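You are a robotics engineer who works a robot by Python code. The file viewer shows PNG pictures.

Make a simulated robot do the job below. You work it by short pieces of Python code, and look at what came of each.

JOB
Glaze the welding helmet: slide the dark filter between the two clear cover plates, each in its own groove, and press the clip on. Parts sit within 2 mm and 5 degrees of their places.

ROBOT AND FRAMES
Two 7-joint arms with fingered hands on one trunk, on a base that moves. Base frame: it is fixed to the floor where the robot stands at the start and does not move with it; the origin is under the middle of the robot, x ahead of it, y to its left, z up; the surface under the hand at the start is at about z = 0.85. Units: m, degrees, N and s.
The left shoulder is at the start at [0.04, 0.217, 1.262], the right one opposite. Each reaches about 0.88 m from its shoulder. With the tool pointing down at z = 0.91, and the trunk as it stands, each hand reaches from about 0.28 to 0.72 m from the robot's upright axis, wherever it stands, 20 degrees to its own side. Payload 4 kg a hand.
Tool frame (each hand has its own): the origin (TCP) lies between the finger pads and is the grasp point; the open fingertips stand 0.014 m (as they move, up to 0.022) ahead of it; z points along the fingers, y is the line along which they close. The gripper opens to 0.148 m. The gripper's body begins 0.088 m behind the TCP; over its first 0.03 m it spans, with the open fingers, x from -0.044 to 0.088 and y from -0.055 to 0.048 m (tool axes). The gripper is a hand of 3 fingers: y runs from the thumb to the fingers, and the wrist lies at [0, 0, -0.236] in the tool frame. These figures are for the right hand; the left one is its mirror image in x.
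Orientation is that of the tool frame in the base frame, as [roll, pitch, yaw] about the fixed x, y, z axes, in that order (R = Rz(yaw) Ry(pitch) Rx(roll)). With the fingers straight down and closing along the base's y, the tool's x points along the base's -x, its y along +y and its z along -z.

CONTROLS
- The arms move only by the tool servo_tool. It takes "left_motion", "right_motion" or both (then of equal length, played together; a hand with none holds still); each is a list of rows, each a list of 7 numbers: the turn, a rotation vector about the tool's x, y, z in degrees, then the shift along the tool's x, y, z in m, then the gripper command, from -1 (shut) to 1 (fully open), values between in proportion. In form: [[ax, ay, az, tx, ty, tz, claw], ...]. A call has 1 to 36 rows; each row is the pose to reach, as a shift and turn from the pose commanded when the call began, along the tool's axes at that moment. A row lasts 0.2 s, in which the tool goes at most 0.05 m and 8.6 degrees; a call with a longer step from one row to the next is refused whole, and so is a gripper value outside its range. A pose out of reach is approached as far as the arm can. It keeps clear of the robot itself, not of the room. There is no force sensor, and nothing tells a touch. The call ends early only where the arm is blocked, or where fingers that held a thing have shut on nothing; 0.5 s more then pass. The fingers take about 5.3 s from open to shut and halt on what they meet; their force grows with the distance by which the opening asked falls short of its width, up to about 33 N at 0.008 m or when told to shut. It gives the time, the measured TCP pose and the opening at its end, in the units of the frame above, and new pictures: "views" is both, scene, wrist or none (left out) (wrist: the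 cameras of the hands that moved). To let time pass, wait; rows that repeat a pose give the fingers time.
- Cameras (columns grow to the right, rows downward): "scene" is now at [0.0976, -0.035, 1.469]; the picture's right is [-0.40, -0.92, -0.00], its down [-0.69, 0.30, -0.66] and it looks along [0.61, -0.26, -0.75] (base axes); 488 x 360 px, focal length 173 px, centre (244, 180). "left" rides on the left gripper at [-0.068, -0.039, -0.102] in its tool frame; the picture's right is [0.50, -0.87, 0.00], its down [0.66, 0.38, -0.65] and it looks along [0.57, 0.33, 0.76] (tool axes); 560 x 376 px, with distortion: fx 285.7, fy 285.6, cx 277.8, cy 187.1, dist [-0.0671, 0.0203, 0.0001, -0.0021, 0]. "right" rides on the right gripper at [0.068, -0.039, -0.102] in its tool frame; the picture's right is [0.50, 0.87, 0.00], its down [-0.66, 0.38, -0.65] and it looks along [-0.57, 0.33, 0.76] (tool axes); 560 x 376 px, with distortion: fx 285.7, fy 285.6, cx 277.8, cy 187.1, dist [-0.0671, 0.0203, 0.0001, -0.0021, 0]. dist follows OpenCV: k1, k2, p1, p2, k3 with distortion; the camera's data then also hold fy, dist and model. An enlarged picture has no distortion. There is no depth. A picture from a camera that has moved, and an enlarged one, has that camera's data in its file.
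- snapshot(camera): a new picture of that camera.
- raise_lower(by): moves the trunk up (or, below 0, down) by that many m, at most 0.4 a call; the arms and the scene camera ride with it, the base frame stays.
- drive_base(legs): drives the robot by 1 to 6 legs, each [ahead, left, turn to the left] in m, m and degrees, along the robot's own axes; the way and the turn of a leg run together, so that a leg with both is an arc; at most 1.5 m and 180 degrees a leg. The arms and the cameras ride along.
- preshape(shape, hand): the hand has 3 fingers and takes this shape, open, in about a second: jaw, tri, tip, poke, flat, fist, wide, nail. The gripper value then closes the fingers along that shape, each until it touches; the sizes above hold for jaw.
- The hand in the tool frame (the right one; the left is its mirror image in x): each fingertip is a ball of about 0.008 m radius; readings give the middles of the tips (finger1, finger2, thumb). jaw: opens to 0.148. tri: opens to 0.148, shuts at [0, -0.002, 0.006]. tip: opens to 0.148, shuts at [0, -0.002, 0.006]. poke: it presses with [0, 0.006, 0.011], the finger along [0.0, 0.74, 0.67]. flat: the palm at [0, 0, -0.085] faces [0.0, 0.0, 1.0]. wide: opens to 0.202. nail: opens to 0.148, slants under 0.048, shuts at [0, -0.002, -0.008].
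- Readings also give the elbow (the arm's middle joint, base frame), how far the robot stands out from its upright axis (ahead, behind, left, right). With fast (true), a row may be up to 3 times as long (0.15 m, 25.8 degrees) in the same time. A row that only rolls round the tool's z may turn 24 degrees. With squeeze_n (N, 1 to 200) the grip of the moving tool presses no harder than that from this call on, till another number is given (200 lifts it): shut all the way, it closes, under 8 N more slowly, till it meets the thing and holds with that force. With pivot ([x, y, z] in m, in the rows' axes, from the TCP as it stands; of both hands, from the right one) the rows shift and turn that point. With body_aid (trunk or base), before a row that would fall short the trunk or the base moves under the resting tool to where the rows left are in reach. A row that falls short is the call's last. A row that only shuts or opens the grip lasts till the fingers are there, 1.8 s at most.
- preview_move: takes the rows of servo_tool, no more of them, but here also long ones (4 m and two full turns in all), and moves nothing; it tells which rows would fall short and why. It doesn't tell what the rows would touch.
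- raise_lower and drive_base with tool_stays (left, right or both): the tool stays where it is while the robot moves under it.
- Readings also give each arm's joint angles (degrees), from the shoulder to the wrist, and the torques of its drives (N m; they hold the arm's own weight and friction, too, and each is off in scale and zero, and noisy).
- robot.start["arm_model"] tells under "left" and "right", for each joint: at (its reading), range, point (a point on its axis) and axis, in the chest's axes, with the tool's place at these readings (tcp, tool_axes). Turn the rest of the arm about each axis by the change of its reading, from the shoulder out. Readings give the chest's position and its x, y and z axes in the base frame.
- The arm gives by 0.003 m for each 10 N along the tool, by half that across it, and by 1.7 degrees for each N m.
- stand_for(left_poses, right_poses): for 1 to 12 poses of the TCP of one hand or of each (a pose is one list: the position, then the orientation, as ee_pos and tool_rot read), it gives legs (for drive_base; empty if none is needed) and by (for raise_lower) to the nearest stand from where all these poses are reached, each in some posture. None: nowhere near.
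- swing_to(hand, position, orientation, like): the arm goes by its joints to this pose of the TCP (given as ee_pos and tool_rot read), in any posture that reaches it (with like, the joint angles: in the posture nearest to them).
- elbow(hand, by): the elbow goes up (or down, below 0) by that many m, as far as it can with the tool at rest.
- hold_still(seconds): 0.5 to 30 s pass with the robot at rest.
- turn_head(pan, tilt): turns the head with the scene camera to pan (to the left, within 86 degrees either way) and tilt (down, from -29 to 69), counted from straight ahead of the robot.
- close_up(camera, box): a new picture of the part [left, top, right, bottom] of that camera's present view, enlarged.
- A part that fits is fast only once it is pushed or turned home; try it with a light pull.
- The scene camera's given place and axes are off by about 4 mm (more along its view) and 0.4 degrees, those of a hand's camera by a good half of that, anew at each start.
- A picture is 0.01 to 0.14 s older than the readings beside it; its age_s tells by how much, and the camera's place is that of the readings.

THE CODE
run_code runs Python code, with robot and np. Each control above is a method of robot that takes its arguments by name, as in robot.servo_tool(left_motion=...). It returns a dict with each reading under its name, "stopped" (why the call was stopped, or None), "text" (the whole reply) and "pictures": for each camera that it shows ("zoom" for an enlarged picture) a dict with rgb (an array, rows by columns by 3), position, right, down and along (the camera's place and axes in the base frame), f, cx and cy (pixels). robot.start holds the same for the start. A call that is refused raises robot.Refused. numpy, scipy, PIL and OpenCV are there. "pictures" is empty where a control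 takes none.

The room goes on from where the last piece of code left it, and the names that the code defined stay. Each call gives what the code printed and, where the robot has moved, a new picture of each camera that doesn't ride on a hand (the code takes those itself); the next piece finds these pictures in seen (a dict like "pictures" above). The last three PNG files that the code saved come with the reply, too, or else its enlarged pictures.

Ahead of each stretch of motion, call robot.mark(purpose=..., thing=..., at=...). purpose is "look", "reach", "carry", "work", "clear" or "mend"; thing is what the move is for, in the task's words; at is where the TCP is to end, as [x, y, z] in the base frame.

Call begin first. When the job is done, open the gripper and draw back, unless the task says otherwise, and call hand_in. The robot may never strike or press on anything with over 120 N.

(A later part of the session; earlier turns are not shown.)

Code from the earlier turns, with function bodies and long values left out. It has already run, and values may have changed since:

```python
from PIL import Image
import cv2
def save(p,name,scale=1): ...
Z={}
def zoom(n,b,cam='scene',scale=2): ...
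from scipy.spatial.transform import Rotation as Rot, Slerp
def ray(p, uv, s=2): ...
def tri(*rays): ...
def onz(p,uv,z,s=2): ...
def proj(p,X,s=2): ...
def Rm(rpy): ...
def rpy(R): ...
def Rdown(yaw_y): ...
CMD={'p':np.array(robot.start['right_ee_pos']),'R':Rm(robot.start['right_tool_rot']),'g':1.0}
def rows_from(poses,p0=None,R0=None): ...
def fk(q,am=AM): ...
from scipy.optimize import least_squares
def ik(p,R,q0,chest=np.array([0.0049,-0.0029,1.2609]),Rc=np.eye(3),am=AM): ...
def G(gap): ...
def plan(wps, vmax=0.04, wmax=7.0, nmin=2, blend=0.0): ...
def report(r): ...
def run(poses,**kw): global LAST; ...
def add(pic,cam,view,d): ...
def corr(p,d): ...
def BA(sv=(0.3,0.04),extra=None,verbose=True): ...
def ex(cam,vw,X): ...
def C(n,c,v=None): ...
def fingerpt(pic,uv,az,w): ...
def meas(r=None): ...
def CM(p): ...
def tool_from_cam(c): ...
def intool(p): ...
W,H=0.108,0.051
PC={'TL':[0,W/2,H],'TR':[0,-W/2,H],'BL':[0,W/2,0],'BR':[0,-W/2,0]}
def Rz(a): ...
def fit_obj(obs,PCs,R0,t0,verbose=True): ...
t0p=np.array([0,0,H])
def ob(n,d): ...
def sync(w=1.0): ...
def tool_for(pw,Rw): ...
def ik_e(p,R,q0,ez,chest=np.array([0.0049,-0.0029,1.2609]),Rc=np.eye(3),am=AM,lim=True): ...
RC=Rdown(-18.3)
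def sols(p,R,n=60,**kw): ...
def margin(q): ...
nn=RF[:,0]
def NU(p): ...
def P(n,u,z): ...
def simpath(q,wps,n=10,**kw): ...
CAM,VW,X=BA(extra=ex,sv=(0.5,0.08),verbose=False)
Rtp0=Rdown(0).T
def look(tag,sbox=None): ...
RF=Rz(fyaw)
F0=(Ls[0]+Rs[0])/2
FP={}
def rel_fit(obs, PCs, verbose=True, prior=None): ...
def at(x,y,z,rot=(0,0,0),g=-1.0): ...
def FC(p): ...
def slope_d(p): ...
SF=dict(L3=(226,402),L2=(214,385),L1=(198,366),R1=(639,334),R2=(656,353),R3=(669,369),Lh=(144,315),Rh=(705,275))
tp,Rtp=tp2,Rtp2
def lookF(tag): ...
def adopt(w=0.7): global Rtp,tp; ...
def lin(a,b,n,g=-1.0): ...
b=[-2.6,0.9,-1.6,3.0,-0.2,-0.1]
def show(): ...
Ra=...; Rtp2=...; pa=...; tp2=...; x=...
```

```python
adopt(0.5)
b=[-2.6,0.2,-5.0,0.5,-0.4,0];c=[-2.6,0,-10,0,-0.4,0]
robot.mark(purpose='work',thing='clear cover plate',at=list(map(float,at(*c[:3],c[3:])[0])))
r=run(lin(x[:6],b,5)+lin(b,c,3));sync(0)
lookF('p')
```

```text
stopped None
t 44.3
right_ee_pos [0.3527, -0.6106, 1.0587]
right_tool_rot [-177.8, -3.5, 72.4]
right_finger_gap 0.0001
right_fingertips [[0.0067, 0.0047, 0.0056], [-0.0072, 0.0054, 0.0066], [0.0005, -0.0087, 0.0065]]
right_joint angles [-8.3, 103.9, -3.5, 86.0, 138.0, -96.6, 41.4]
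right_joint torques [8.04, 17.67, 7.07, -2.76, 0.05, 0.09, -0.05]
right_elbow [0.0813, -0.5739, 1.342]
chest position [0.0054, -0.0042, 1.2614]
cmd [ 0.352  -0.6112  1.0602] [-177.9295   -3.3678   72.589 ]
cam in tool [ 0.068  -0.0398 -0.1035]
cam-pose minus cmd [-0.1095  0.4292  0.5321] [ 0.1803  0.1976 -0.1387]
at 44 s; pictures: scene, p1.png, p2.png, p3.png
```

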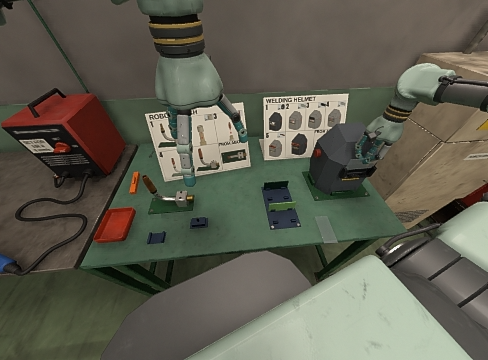

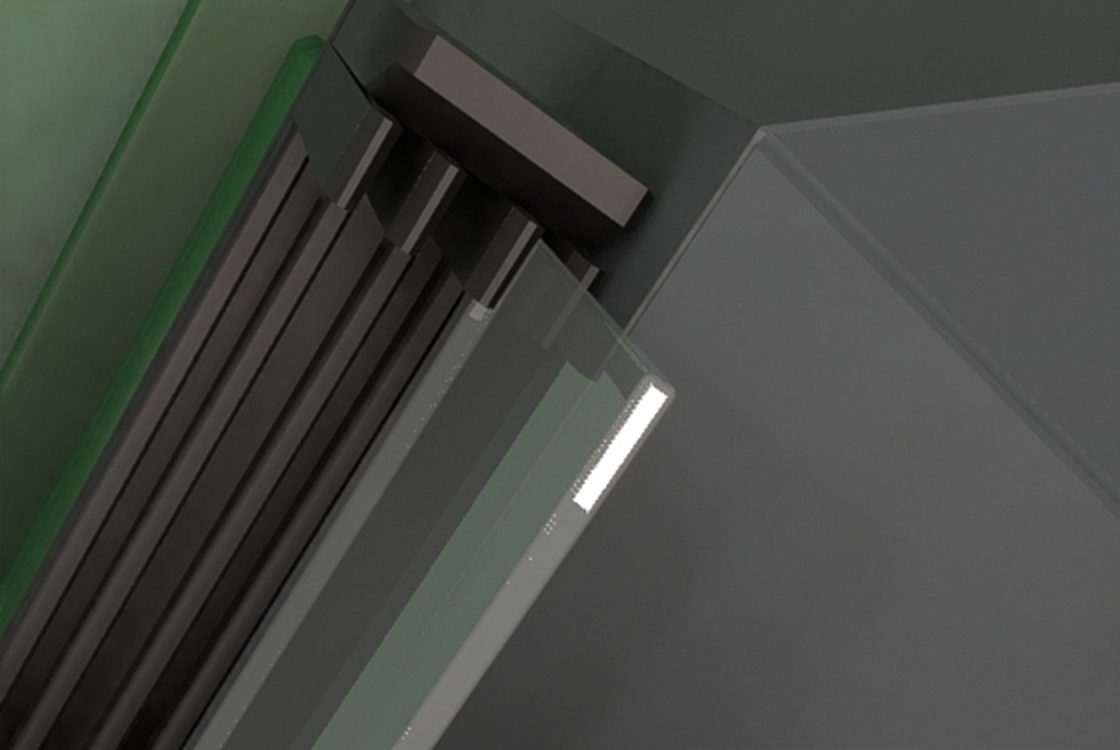

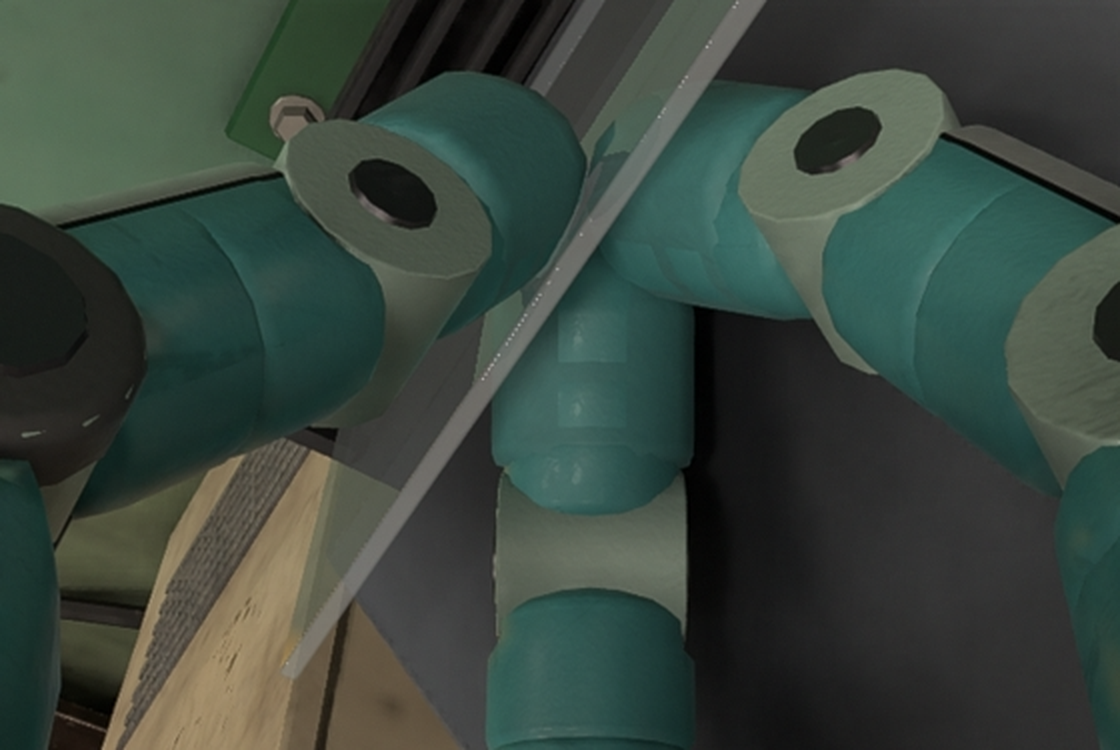

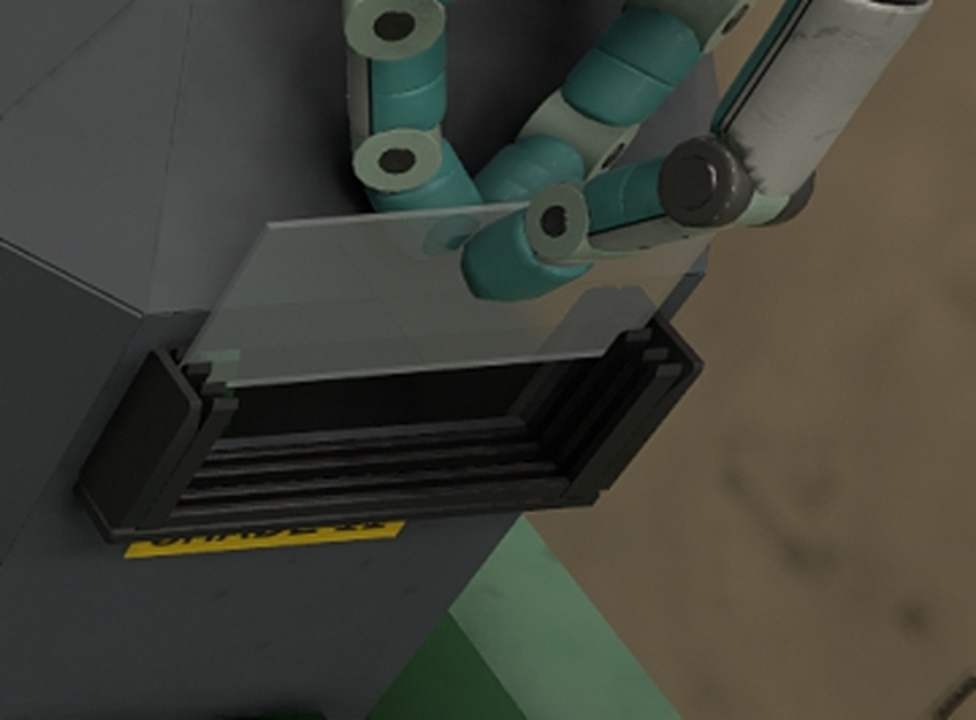

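```python
robot.mark(purpose='clear',thing='clear cover plate',at=list(map(float,CMD['p'])))
r=run(lin(c,c,2,G(0.0125)));sync(0)
lookF('q')
```

```text
stopped None
t 45.5
right_ee_pos [0.3525, -0.6107, 1.0587]
right_tool_rot [-177.8, -3.5, 72.5]
right_finger_gap 0.0118
right_fingertips [[0.0117, 0.0082, 0.0059], [-0.0122, 0.0075, 0.0058], [-0.0001, -0.0155, 0.0064]]
right_joint angles [-8.3, 103.9, -3.5, 86.0, 138.0, -96.7, 41.3]
right_joint torques [7.06, 18.54, 7.46, -2.99, 0.08, 0.06, -0.04]
right_elbow [0.0813, -0.5739, 1.342]
chest position [0.0053, -0.0042, 1.2614]
cmd [ 0.352  -0.6112  1.0602] [-177.9295   -3.3678   72.589 ]
cam in tool [ 0.068  -0.0397 -0.1034]
cam-pose minus cmd [-0.373   0.3349  0.4335] [ 0.1792  0.1972 -0.1092]
at 46 s; pictures: scene, q1.png, q2.png, q3.png
```

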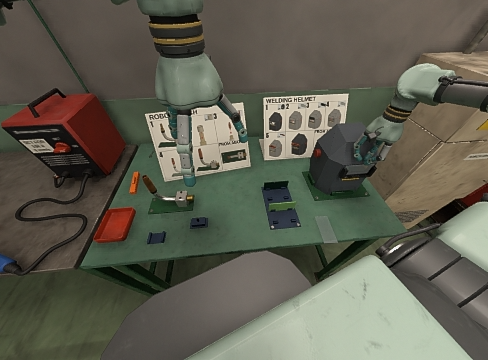

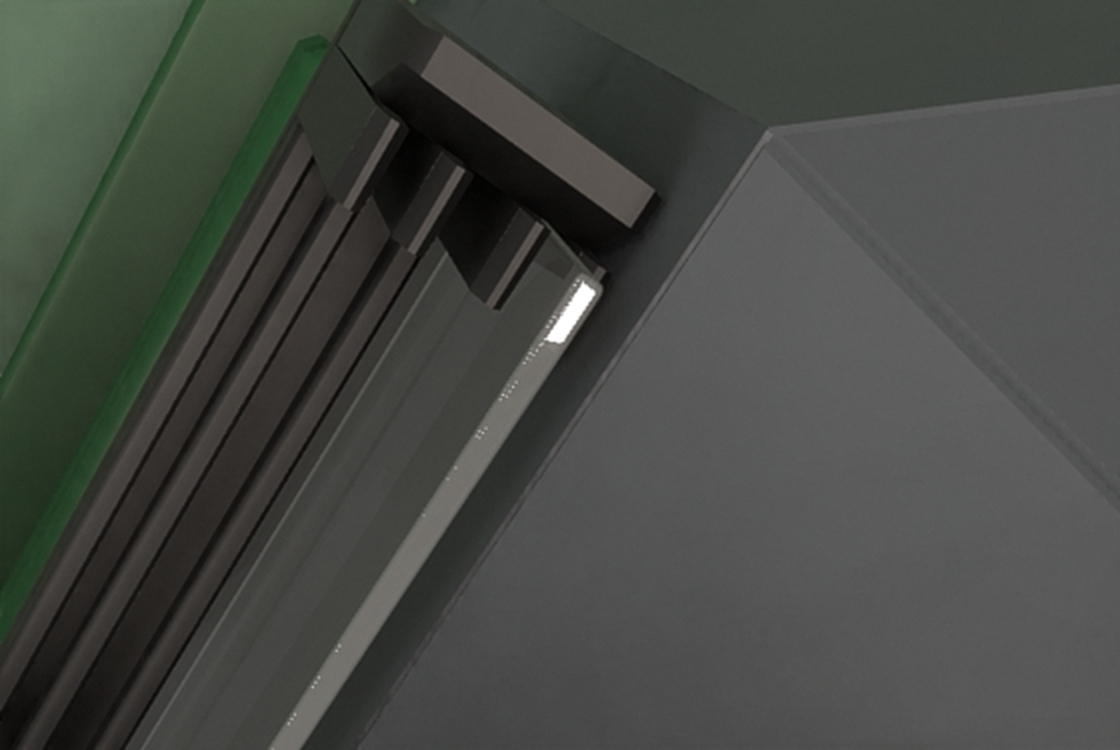

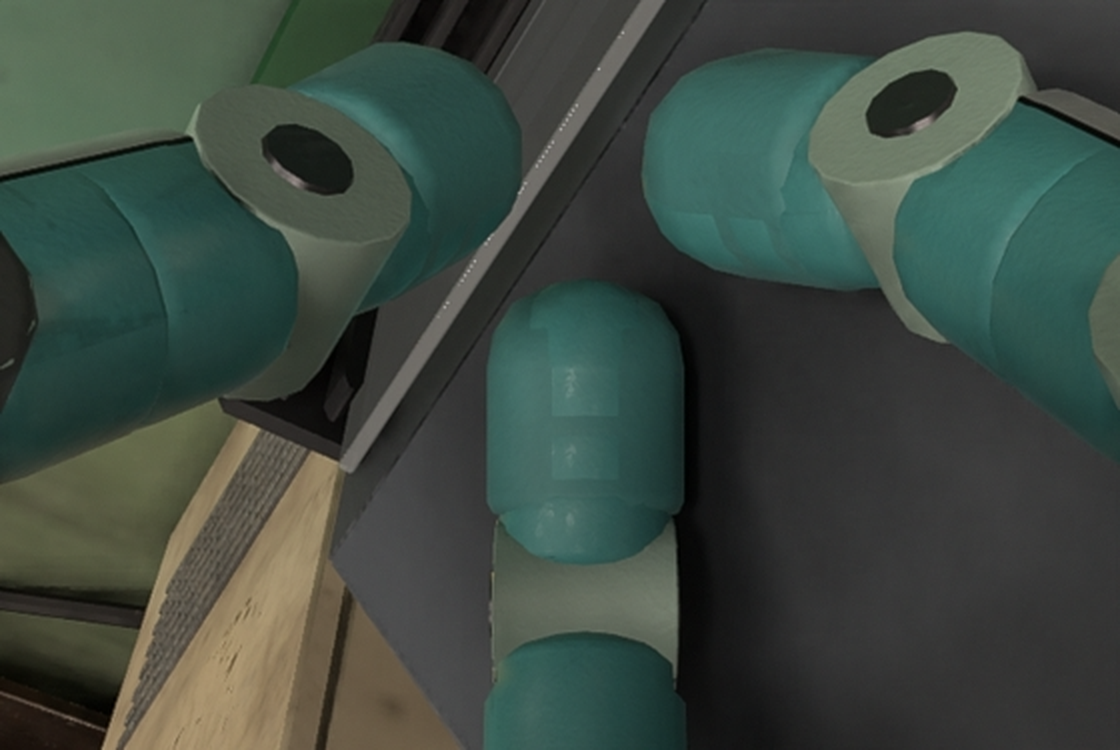

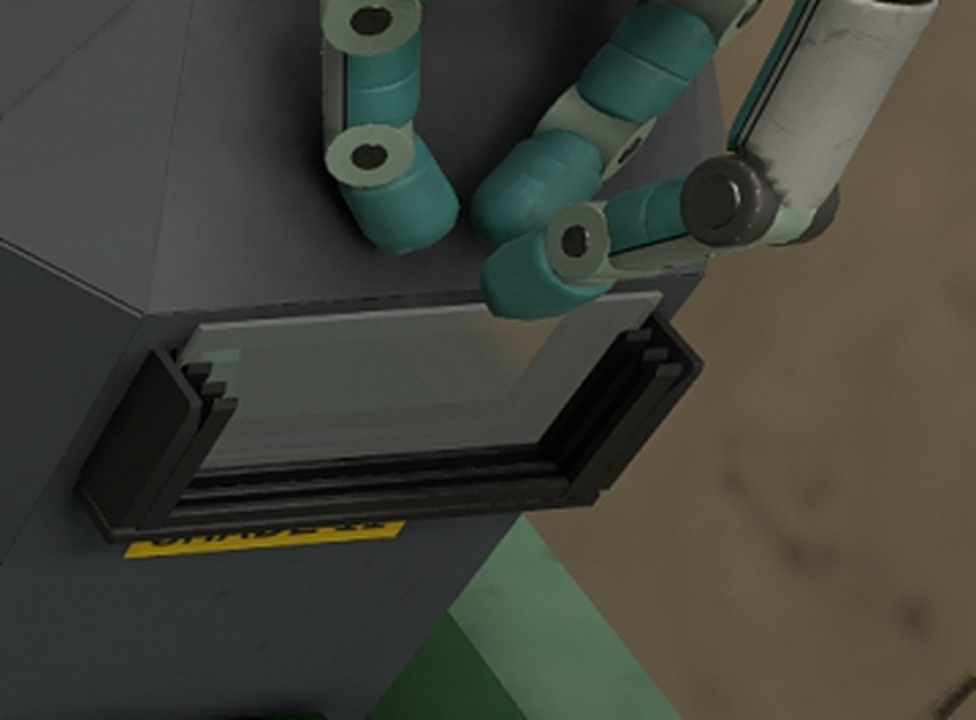

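```python
def frame_cams(obs):
    def f(x):
        res=[]
        for n,(c,d) in obs.items():
            cc=corr(Z[n],CAM[c]+(x[:6] if c=='r' else x[6:]))
            for k,uv in d.items(): res+=list((proj(cc,F0+RF@np.array(FP[k])/1000)[0]-uv)/(2.0 if c=='r' else 1.0))
        return np.r_[res,x[:6]/[1.5,1.5,1.5,.15,.15,.15],x[6:]/[1.5,1.5,1.5,.1,.1,.1]]
    s=least_squares(f,np.zeros(12));print('max res',np.abs(s.fun).max().round(1));return CAM['r']+s.x[:6],CAM['s']+s.x[6:]
dr,ds=frame_cams({'q1':('r',dict(Lfo=(445,36),Lfi=(421,77),Lbo=(656,190),Lbi=(631,228),L3o=(396,123),L3i=(348,208),L2o=(461,168),L2i=(411,252),L1o=(540,226),L1i=(491,307),L0o=(603,271),Lh=(770,132))),'q2':('r',dict(Rh=(331,556))),'q3':('s',SF)})
for n,a,b_ in (('q1',(592,281),(202,326)),('q2',(346,470),(662,293))):
    X_,e=tri(ray(corr(Z[n],dr),a),ray(corr(Z['q3'],ds),b_));print(FC(X_),e)
print('frame underside corner',FC(tri(ray(C('frame','s','s0'),(126,480)),ray(C('r_frame','r','r0'),(885,345)))[0]))
dk=(X['dL']+X['dR'])/2;print(dk)
gp=dk+0.0022*nn+[0,0,-0.002]
robot.mark(purpose='reach',thing='dark filter',at=list(map(float,gp)))
p0=CMD['p']
ps=plan([(p0+RF@[-0.025,0.02,0.03],RC,G(0.02)),(P(0.51,0.30,1.09),RC,G(0.042)),(gp+[0,0,0.09],RC,G(0.042)),(gp+[0,0,0.035],RC,G(0.042))],vmax=0.035,blend=1.2)
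ps.append((gp+[0,0,0.033],RC,G(0.042)))
print(len(ps),robot.preview_move(right_motion=rows_from(ps+[(gp,RC,0)]))['text'])
r=run(ps);sync(0)
zoom('r1',[250,0,420,114],'right');zoom('r2',[170,90,370,224],'right');zoom('r3',[250,160,310,204],'scene')
```

```text
max res 2.1
[-2.6762 54.2755  9.9037] [0.16, 0.16]
[ -3.1006 -52.7561  10.2608] [0.04, 0.04]
frame underside corner [-17.7063  59.2242 -43.6351]
[ 0.4932 -0.3617  0.9037]
14 every row is in reach
right fingertips at the last pose, as now bent (base frame): [[0.508, -0.352, 0.895], [0.5, -0.375, 0.895], [0.483, -0.357, 0.895]]
stopped None
t 48.7
right_ee_pos [0.4967, -0.3603, 0.9341]
right_tool_rot [179.9, -0.3, 71.9]
right_finger_gap 0.0396
right_fingertips [[0.0248, 0.0141, 0.0061], [-0.0252, 0.0149, 0.0067], [-0.0002, -0.0283, 0.0056]]
right_joint angles [-64.2, 137.7, 27.2, 95.6, 124.7, -53.1, 66.4]
right_joint torques [15.45, 4.19, 5.6, -3.67, 0.01, 0.15, -0.09]
right_elbow [0.3036, -0.4503, 1.3609]
chest position [0.0056, -0.0021, 1.2611]
cmd [ 0.4953 -0.3624  0.9347] [180.    0.   71.7]
cam in tool [ 0.0659 -0.0406 -0.1004]
cam-pose minus cmd [-1.1419  0.1463 -1.5274] [ 0.218  -0.1707  0.0137]
at 49 s; pictures: scene, r1.png, r2.png, r3.png
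```

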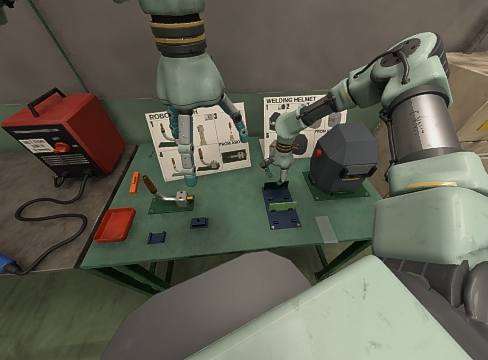

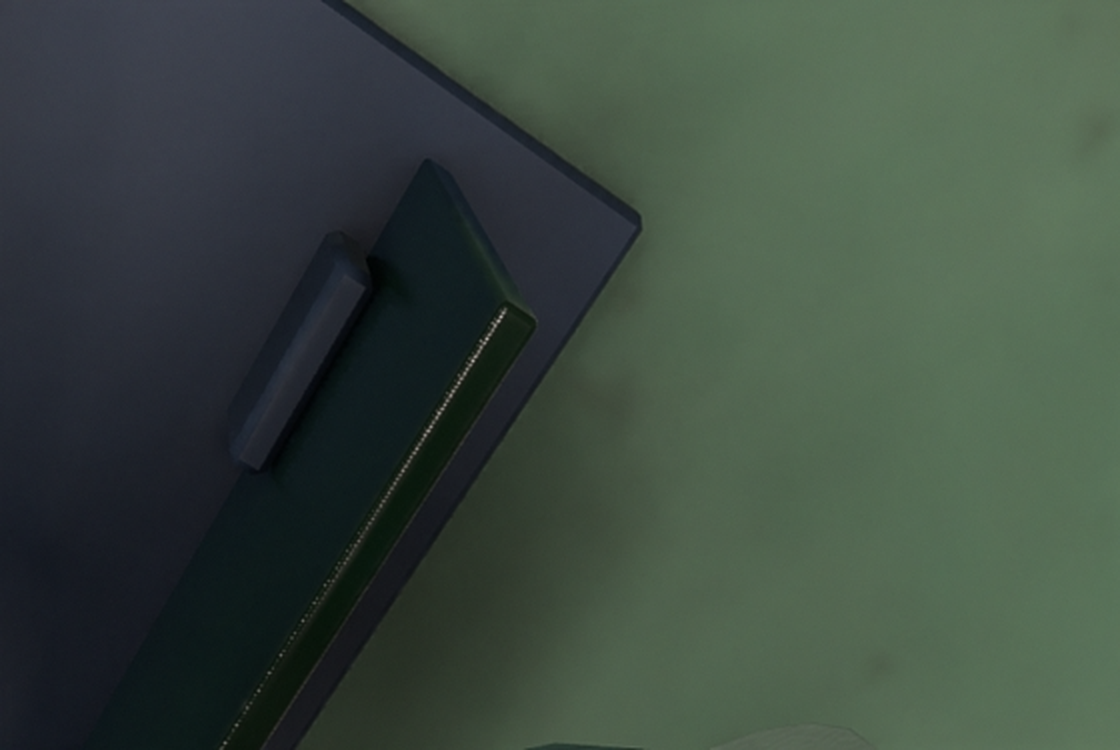

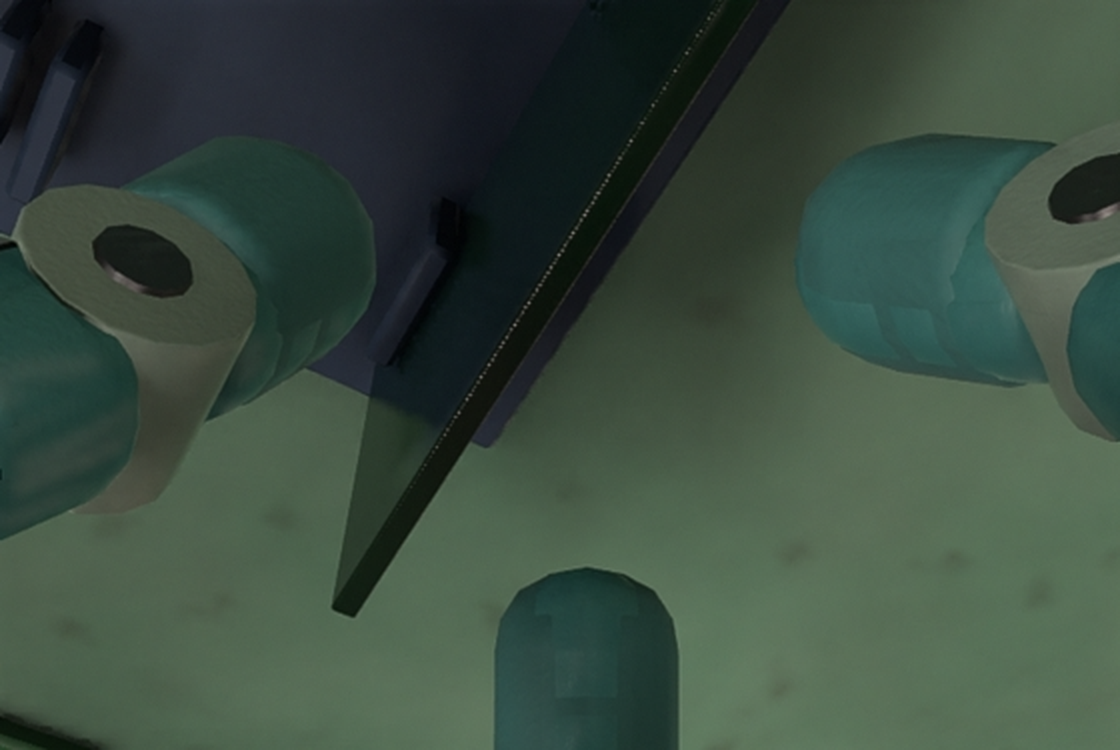

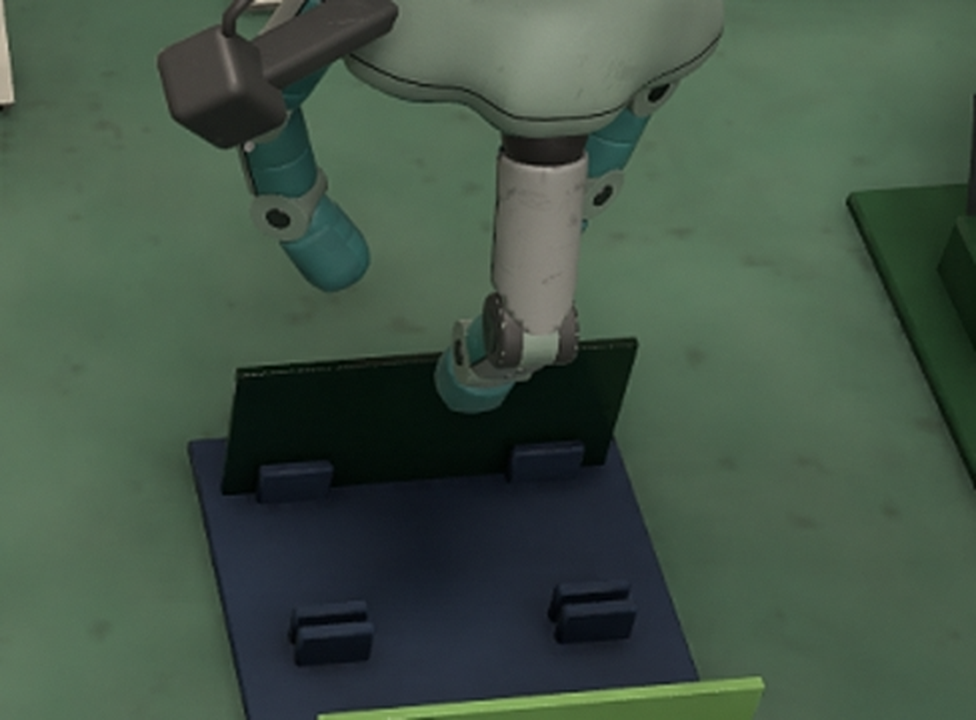

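```python
tp,Rtp=fit_obj(ob('r1',{'TL':(521,309),'BL':(438,165)})+ob('r2',{'TR':(343,613)}),PC,Rtp0,t0p)
top=tp+Rtp@[0,0,H];print('top mid in tool',top)
gp=CMD['p']+CMD['R']@(top-[0,-0.0022,-0.002]);print(gp)
ps=[(gp+[0,0,h],RC,G(g_)) for h,g_ in ((0.022,0.042),(0.011,0.038),(0.003,0.034),(0,0.028))]+[(gp,RC,-1.0),(gp,RC,-1.0)]
r=run(ps,squeeze_n=4.5);sync(0)
look('s')
```

```text
x [ -1.14  -1.29 -32.26  -0.36  -0.08   0.14] sd [0.12 0.1  0.22 0.11 0.14 0.08] res [-0.  0. -0. -0.  0. -0.]
top mid in tool [-0.001  -0.0012  0.0323]
[ 0.496  -0.3636  0.9004]
stopped None
t 52.0
right_ee_pos [0.495, -0.3621, 0.9005]
right_tool_rot [179.9, -0.3, 71.9]
right_finger_gap 0.0021
right_fingertips [[0.0073, 0.0046, 0.006], [-0.0072, 0.0046, 0.0041], [-0.0001, -0.01, 0.007]]
right_joint angles [-65.6, 145.1, 16.3, 93.7, 130.6, -39.1, 56.9]
right_joint torques [16.88, 4.47, 4.33, -3.57, 0.08, 0.06, -0.03]
right_elbow [0.3252, -0.4184, 1.3609]
chest position [0.0057, -0.0019, 1.2608]
cmd [ 0.496  -0.3636  0.9004] [180.    0.   71.7]
cam in tool [ 0.0671 -0.0392 -0.1026]
cam-pose minus cmd [-1.7419  0.267   1.3491] [ 0.2015 -0.1479  0.0725]
at 52 s; pictures: scene, s1.png, s2.png, s3.png
```

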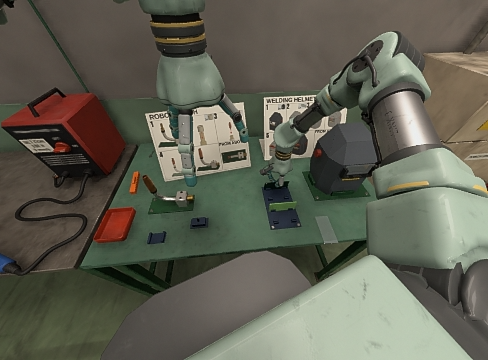

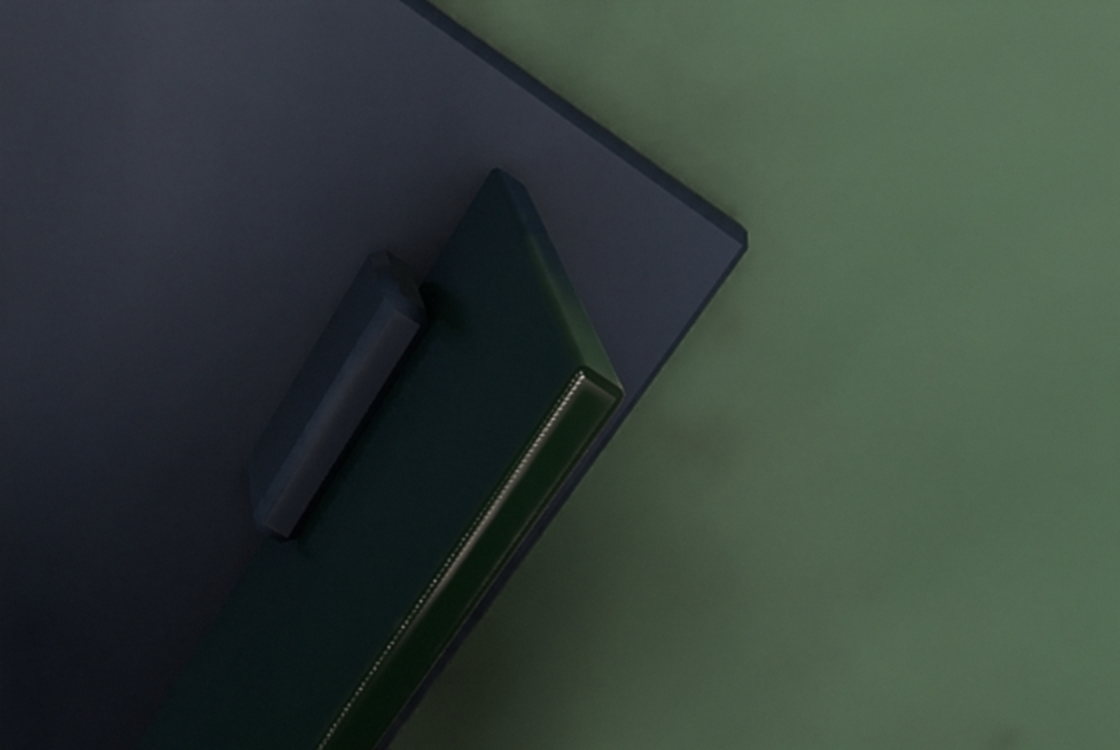

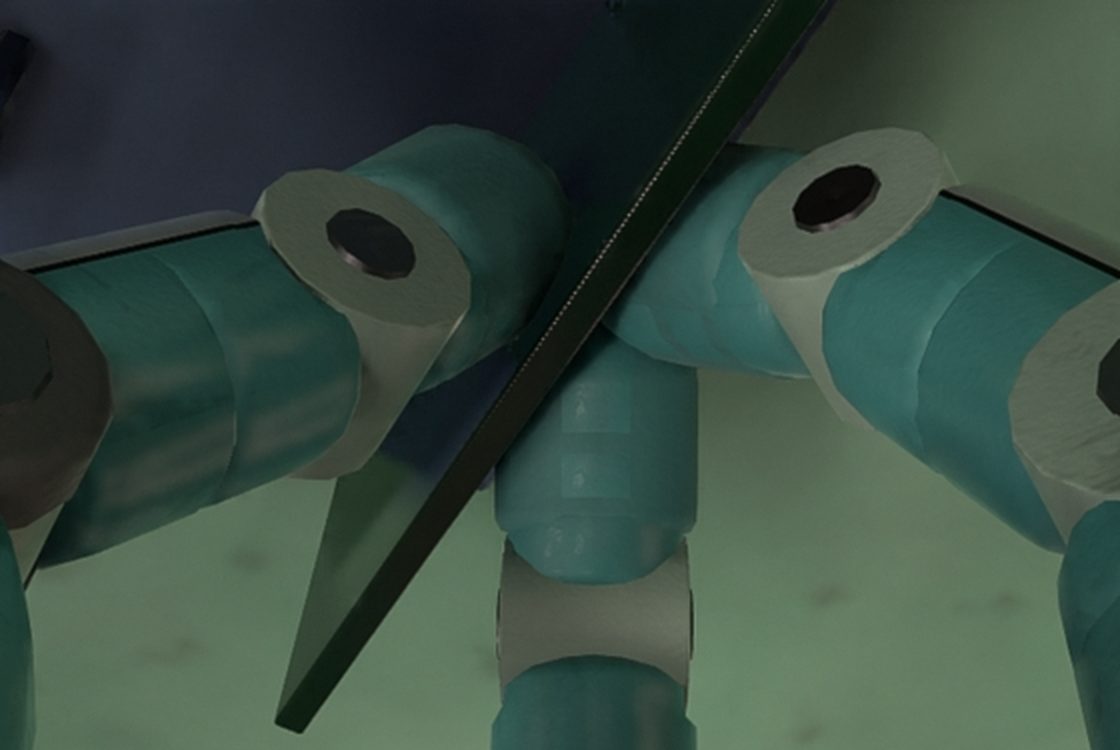

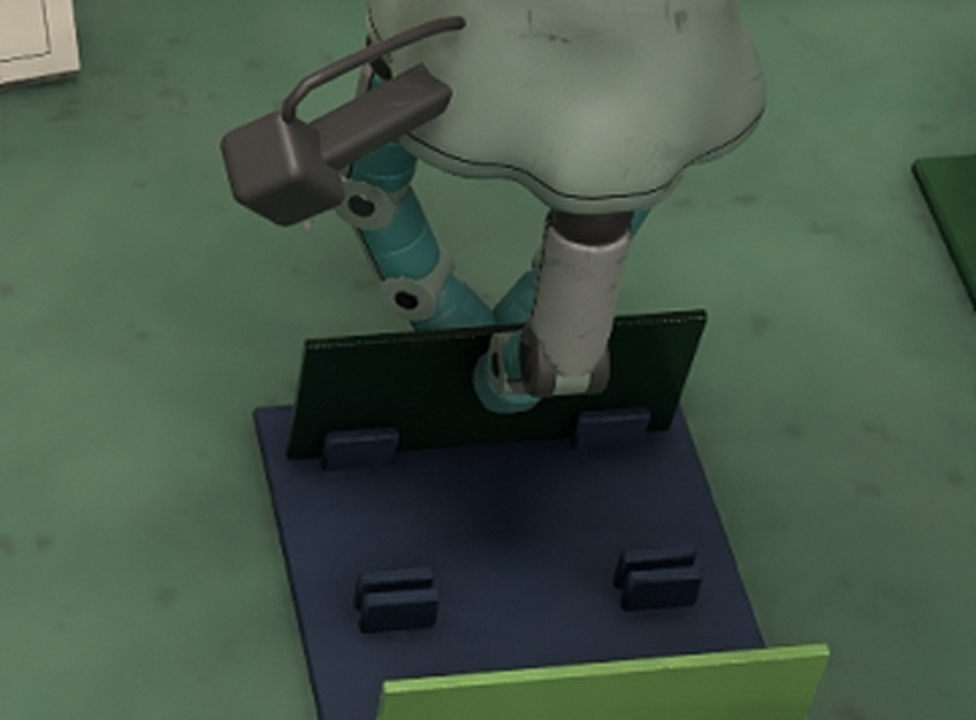

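```python
tp,Rtp=fit_obj(ob('s1',{'TL':(604,377),'BL':(510,176)})+ob('s2',{'TR':(287,729)}),PC,Rtp0,t0p)
print('top mid in tool',tp+Rtp@[0,0,H])
robot.mark(purpose='carry',thing='dark filter',at=[0.347,-0.609,1.053])
r=run([(gp+[0,0,h],RC,-1.0) for h in (0.002,0.006,0.012,0.019,0.027,0.033)]);sync(0)
look('t')
```

```text
x [-0.69  0.59  3.7   0.15 -2.99  0.26] sd [0.1  0.08 0.16 0.08 0.11 0.07] res [ 0. -0.  0. -0. -0.  0.]
top mid in tool [ 0.0004 -0.0033 -0.0036]
stopped None
t 53.7
right_ee_pos [0.4961, -0.362, 0.9326]
right_tool_rot [179.9, -0.3, 71.9]
right_finger_gap 0.0017
right_fingertips [[0.0073, 0.0046, 0.006], [-0.0065, 0.0048, 0.0057], [-0.0001, -0.01, 0.007]]
right_joint angles [-62.4, 141.2, 21.2, 95.4, 128.5, -47.5, 61.8]
right_joint torques [16.31, 4.53, 5.0, -3.79, 0.14, 0.01, -0.09]
right_elbow [0.3089, -0.4354, 1.3739]
chest position [0.0056, -0.002, 1.2613]
cmd [ 0.496  -0.3636  0.9334] [180.    0.   71.7]
cam in tool [ 0.0674 -0.0388 -0.1017]
cam-pose minus cmd [-0.2065  0.6099 -0.4934] [ 0.2199 -0.0832  0.1097]
at 54 s; pictures: scene, t1.png, t2.png, t3.png
```

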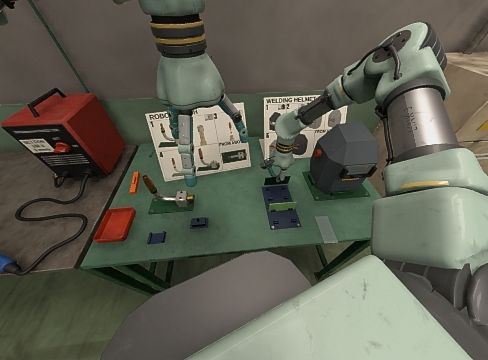

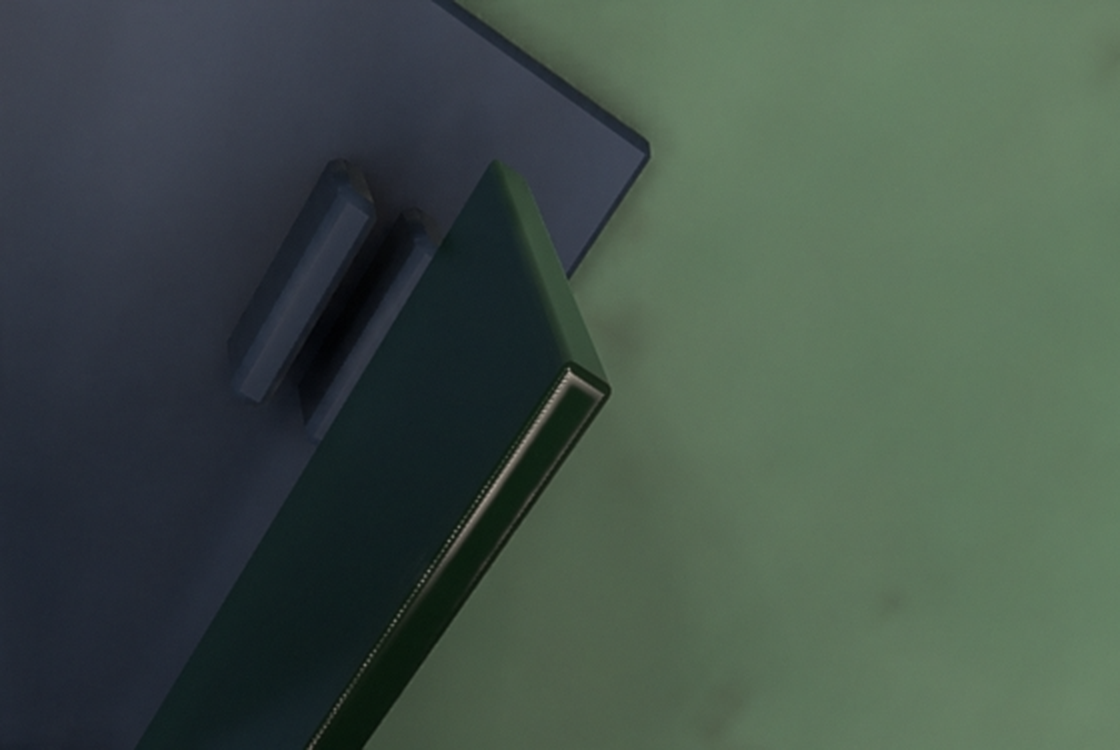

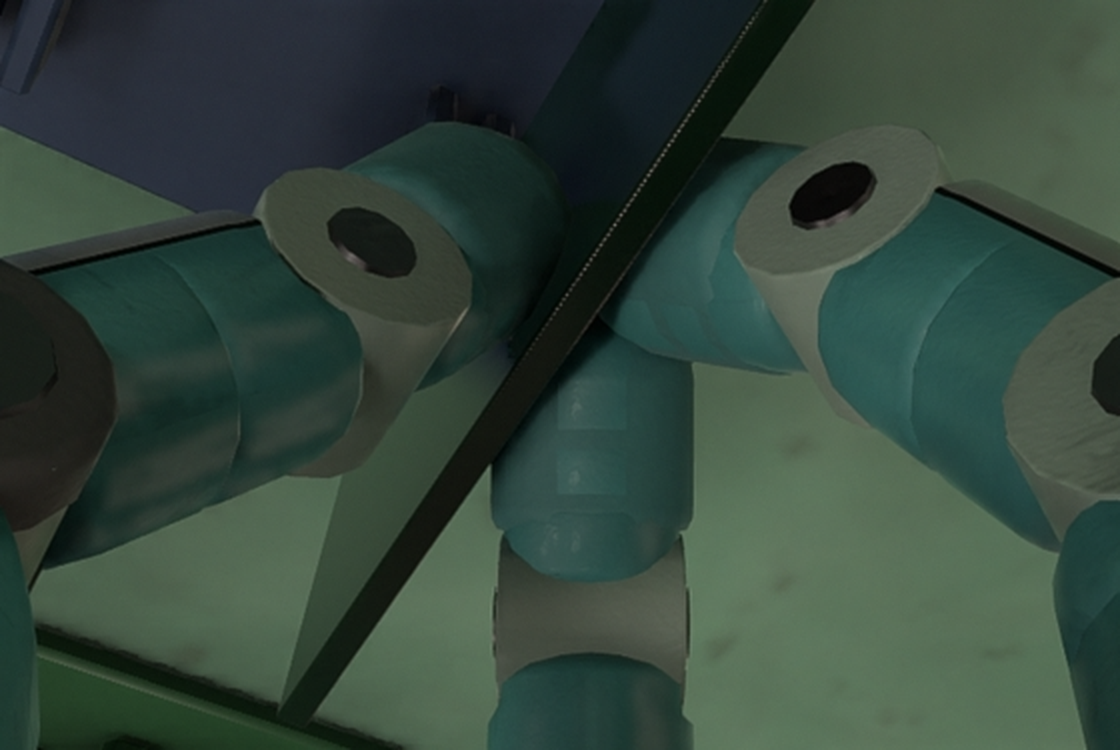

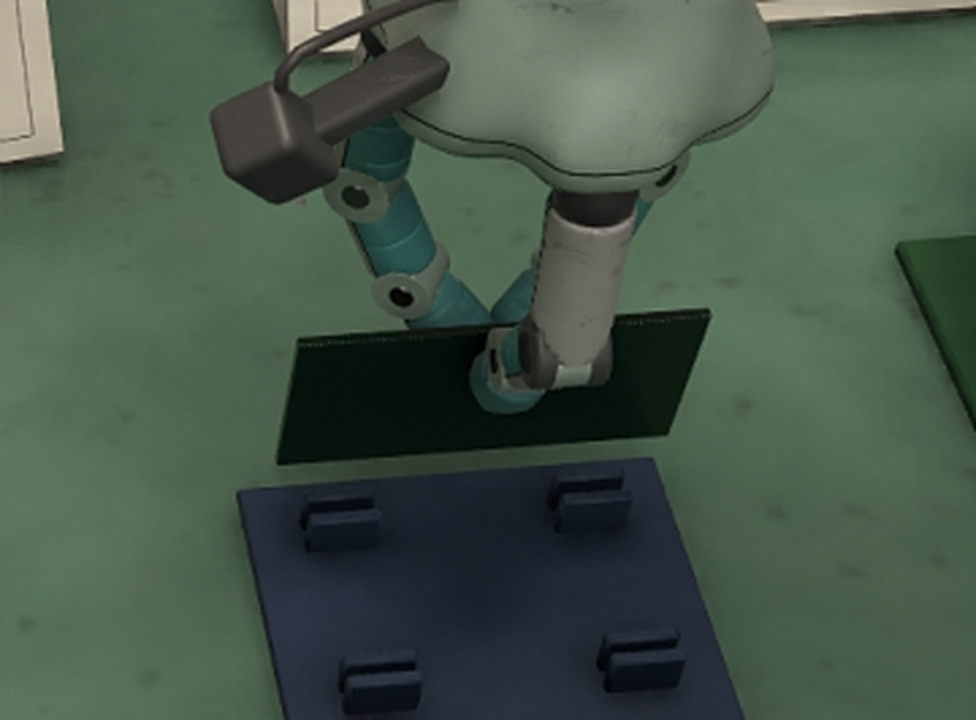

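```python
tp,Rtp=fit_obj(ob('t1',{'TL':(592,373),'BL':(511,167)})+ob('t2',{'TR':(289,723)}),PC,Rtp0,t0p)
print('top mid in tool',tp+Rtp@[0,0,H])
sync(0.5)
pe,Re,_=at(-8.3,0,4.5,(0,-0.5,0))
ps=plan([(P(0.565,0.19,1.0),RC,-1.0),(pe+RF@[-0.005,0.19,0.02],Re,-1.0),(pe+RF@[-0.004,0.02,0.02],Re,-1.0),(pe+RF@[-0.001,0,0.009],Re,-1.0)],vmax=0.016,blend=2.5)+[(pe+[0,0,h],Re,-1.0) for h in (0.005,0.002,0.0005,0)]
print(len(ps),robot.preview_move(right_motion=rows_from(ps))['text'])
r=run(ps);sync(0)
lookF('u')
```

```text
x [-0.64  1.18  3.57  0.88 -3.47  0.76] sd [0.1  0.08 0.16 0.08 0.11 0.07] res [ 0.  0. -0. -0. -0. -0.]
top mid in tool [ 0.0004 -0.0037 -0.0035]
cam-pose minus cmd [-0.2065  0.6099 -0.4934] [ 0.2199 -0.0832  0.1097]
31 every row is in reach
right fingertips at the last pose, as now bent (base frame): [[0.356, -0.603, 1.066], [0.351, -0.616, 1.066], [0.339, -0.605, 1.066]]
stopped None
t 60.2
right_ee_pos [0.349, -0.6091, 1.0713]
right_tool_rot [-177.2, 1.1, 71.0]
right_finger_gap 0.0015
right_fingertips [[0.0073, 0.0035, 0.0064], [-0.0065, 0.0048, 0.0057], [-0.0001, -0.01, 0.007]]
right_joint angles [-9.2, 109.6, -7.1, 89.3, 137.5, -92.2, 43.4]
right_joint torques [7.84, 17.04, 6.76, -3.17, -0.02, 0.06, 0.02]
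right_elbow [0.0905, -0.5592, 1.3731]
chest position [0.0038, -0.0032, 1.2615]
cmd [ 0.3478 -0.6091  1.0724] [-177.0317    0.9      71.2663]
cam in tool [ 0.0667 -0.0398 -0.1017]
cam-pose minus cmd [-0.0632 -1.3412 -0.7594] [-0.2661 -0.0691 -0.2982]
at 60 s; pictures: scene, u1.png, u2.png, u3.png
```

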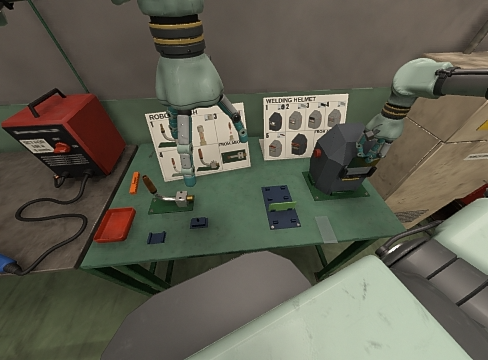

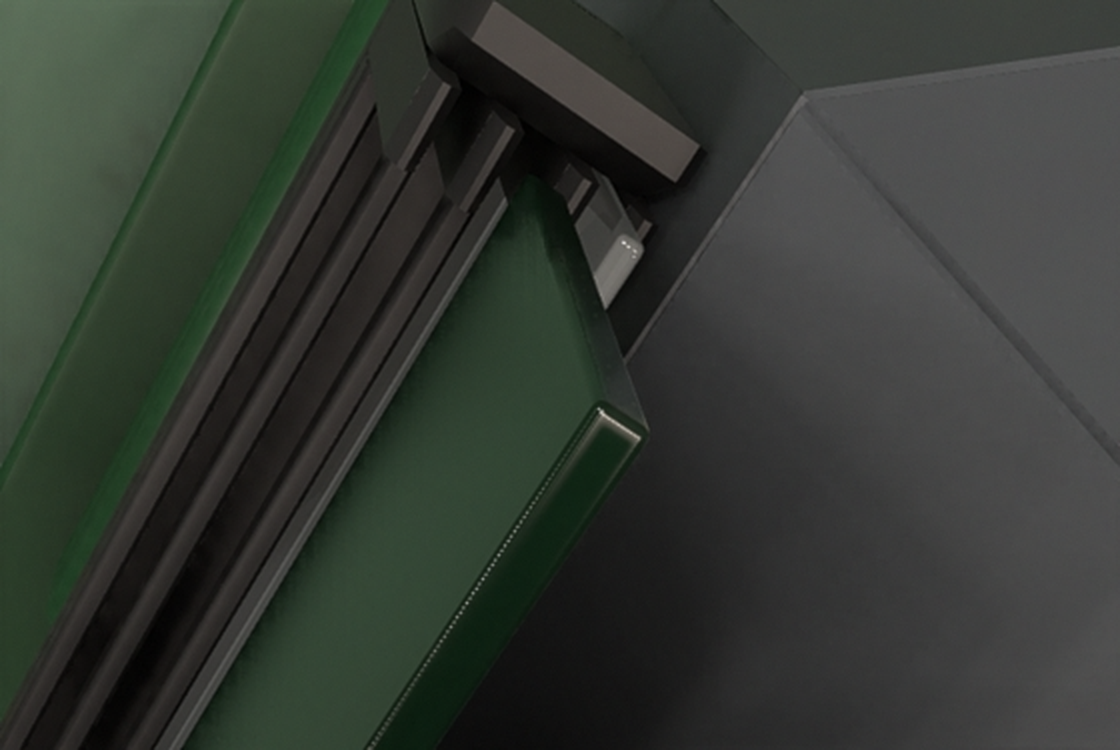

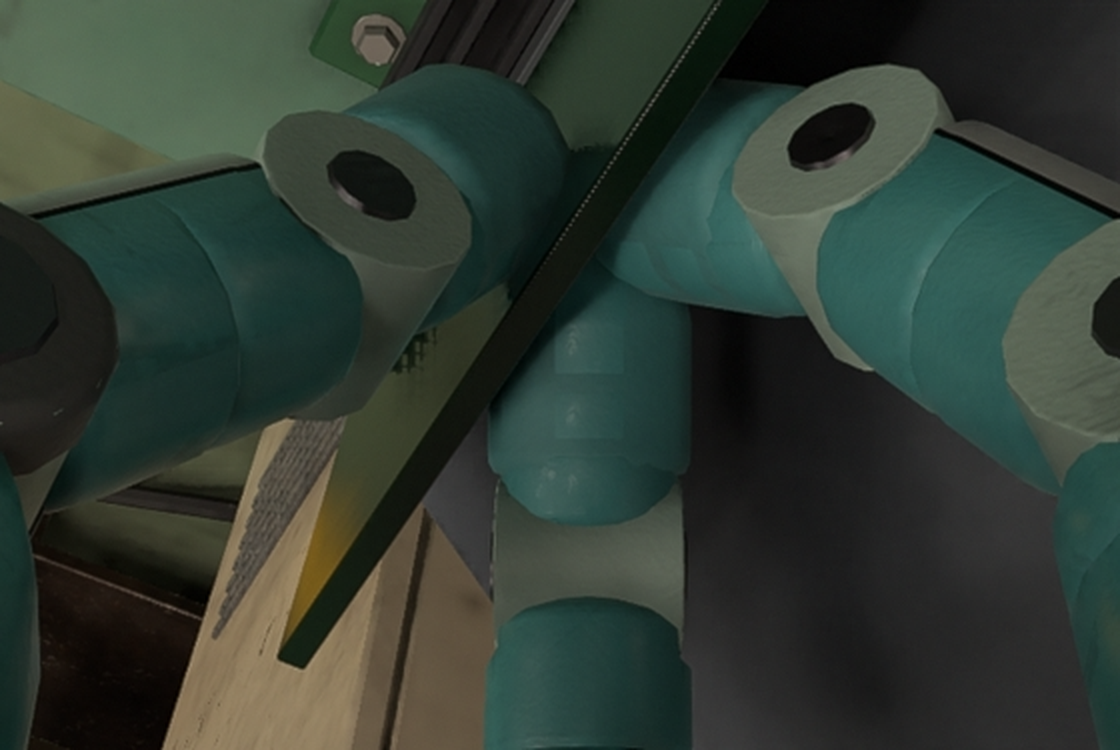

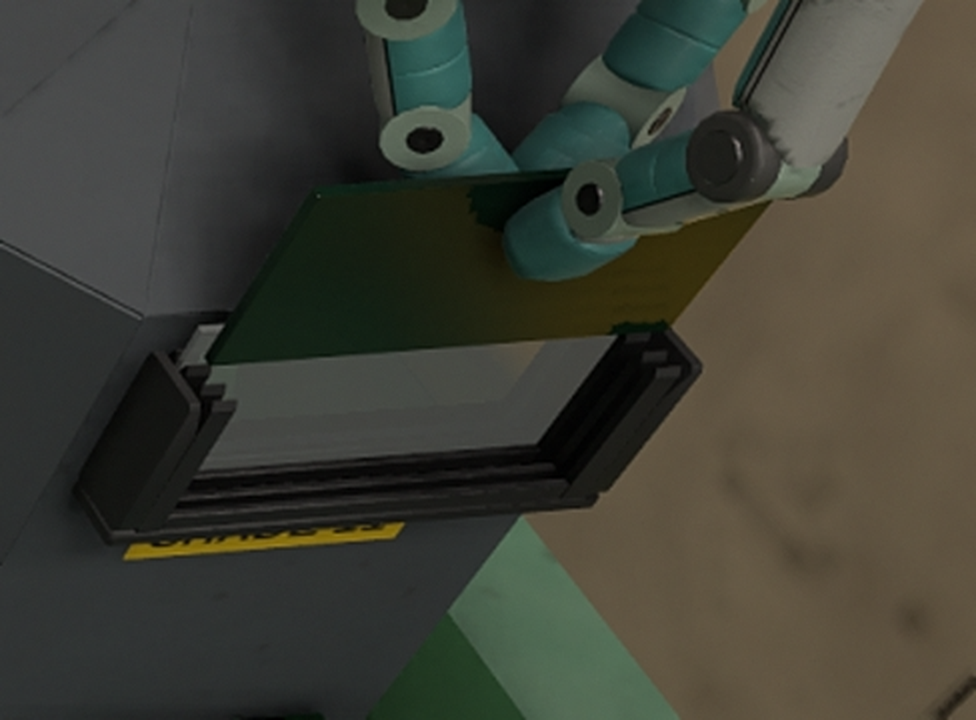

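```python
PD=dict(PC);PD.update({k+'f':[-0.0015,v[1],v[2]] for k,v in PC.items()})
def SFs(dx,dy,skip=()): return {k:(v[0]+dx,v[1]+dy) for k,v in SF.items() if k not in skip}
def shift(n,ref='l3'):
    a=cv2.cvtColor(Z[ref]['rgb'],cv2.COLOR_RGB2GRAY)[255:355,20:330].astype(np.float32);b=cv2.cvtColor(Z[n]['rgb'],cv2.COLOR_RGB2GRAY)[255:355,20:330].astype(np.float32)
    Wm=np.eye(2,3,dtype=np.float32);cv2.findTransformECC(a,b,Wm,cv2.MOTION_TRANSLATION);print('shift',Wm[:,2]*2);return Wm[:,2]*2
x,pa,Ra,tp2,Rtp2=rel_fit({'u1':('r',dict(Lfo=(495,1),Lfi=(472,40),Lbo=(700,146),Lbi=(675,183),L3o=(447,84),L3i=(401,166),L2o=(511,128),L2i=(463,210),L1o=(587,183),L0o=(648,224),Lh=(805,95),BL=(548,184),TL=(626,413))),
'u2':('r',dict(TR=(290,665))),
'u3':('s',dict(TLf=(319,197),BLf=(213,366),BRf=(666,329),**SFs(*shift('u3'))))},PD)
show()
def bright(n,gain=2.5,scale=2):
    im=np.clip(255*(Z[n]['rgb']/255.*gain)**0.8,0,255).astype(np.uint8);Image.fromarray(im).resize((im.shape[1]*scale,im.shape[0]*scale),Image.LANCZOS).save(n+'.png')
zoom('u4',[358,158,382,176],'scene');bright('u4');bright('u1')
cs=corr(Z['u4'],CAM['s']+x[12:]);print(proj(cs,pa+Ra@(tp2+Rtp2@PD['BRf'])),proj(cs,np.array([F0+RF@np.array(FP[k])/1000 for k in ('R1','R2','R3')])))
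```

```text
shift [-1.0846  1.4566]
from readings [-7.82 -1.47  3.73 -0.23 -0.65 -0.3 ]
fit [-7.72 -0.34  4.48  0.03 -1.64  0.6 ] sd [0.15 0.12 0.21 0.12 0.2  0.12]
res [-0.9  0.3 -0.1 -0.5 -1.7 -0.  -0.6 -1.2  0.2  0.4  0.2 -0.2  0.2  0.5  0.6 -1.1  1.3 -0.   0.8  0.1 -0.7  0.9  0.9 -0.3 -0.5  0.1  1.   1.3  1.6
 -0.5 -3.3  1.5  1.8  0.7 -0.7 -0.4 -0.2  0.3  1.6 -0.9 -1.2 -1.6 -1.1 -0.8 -0.3 -0.9  0.6  2.   1.   0.8 -0.3 -0.3 -0.7  0.2  1.  -1.9 -0.2  0.6
 -0.4  0.1 -0.1 -0.7]
TL [-9.751  53.6252 55.4781]
TR [ -8.611  -54.3688  55.4418]
BL [-8.2893 53.6578  4.499 ]
BR [ -7.1493 -54.3362   4.4627]
err [-0.2123 -0.3904 -0.1855] top mid in tool [ 0.0004 -0.004  -0.0036] [ 1.1325 -4.5592  1.3478]
[[649.6518 332.3212]] [[588.5174 340.5552]
 [622.166  379.4287]
 [649.2789 410.7517]]
at 60 s; pictures: u4.png, u1.png
```

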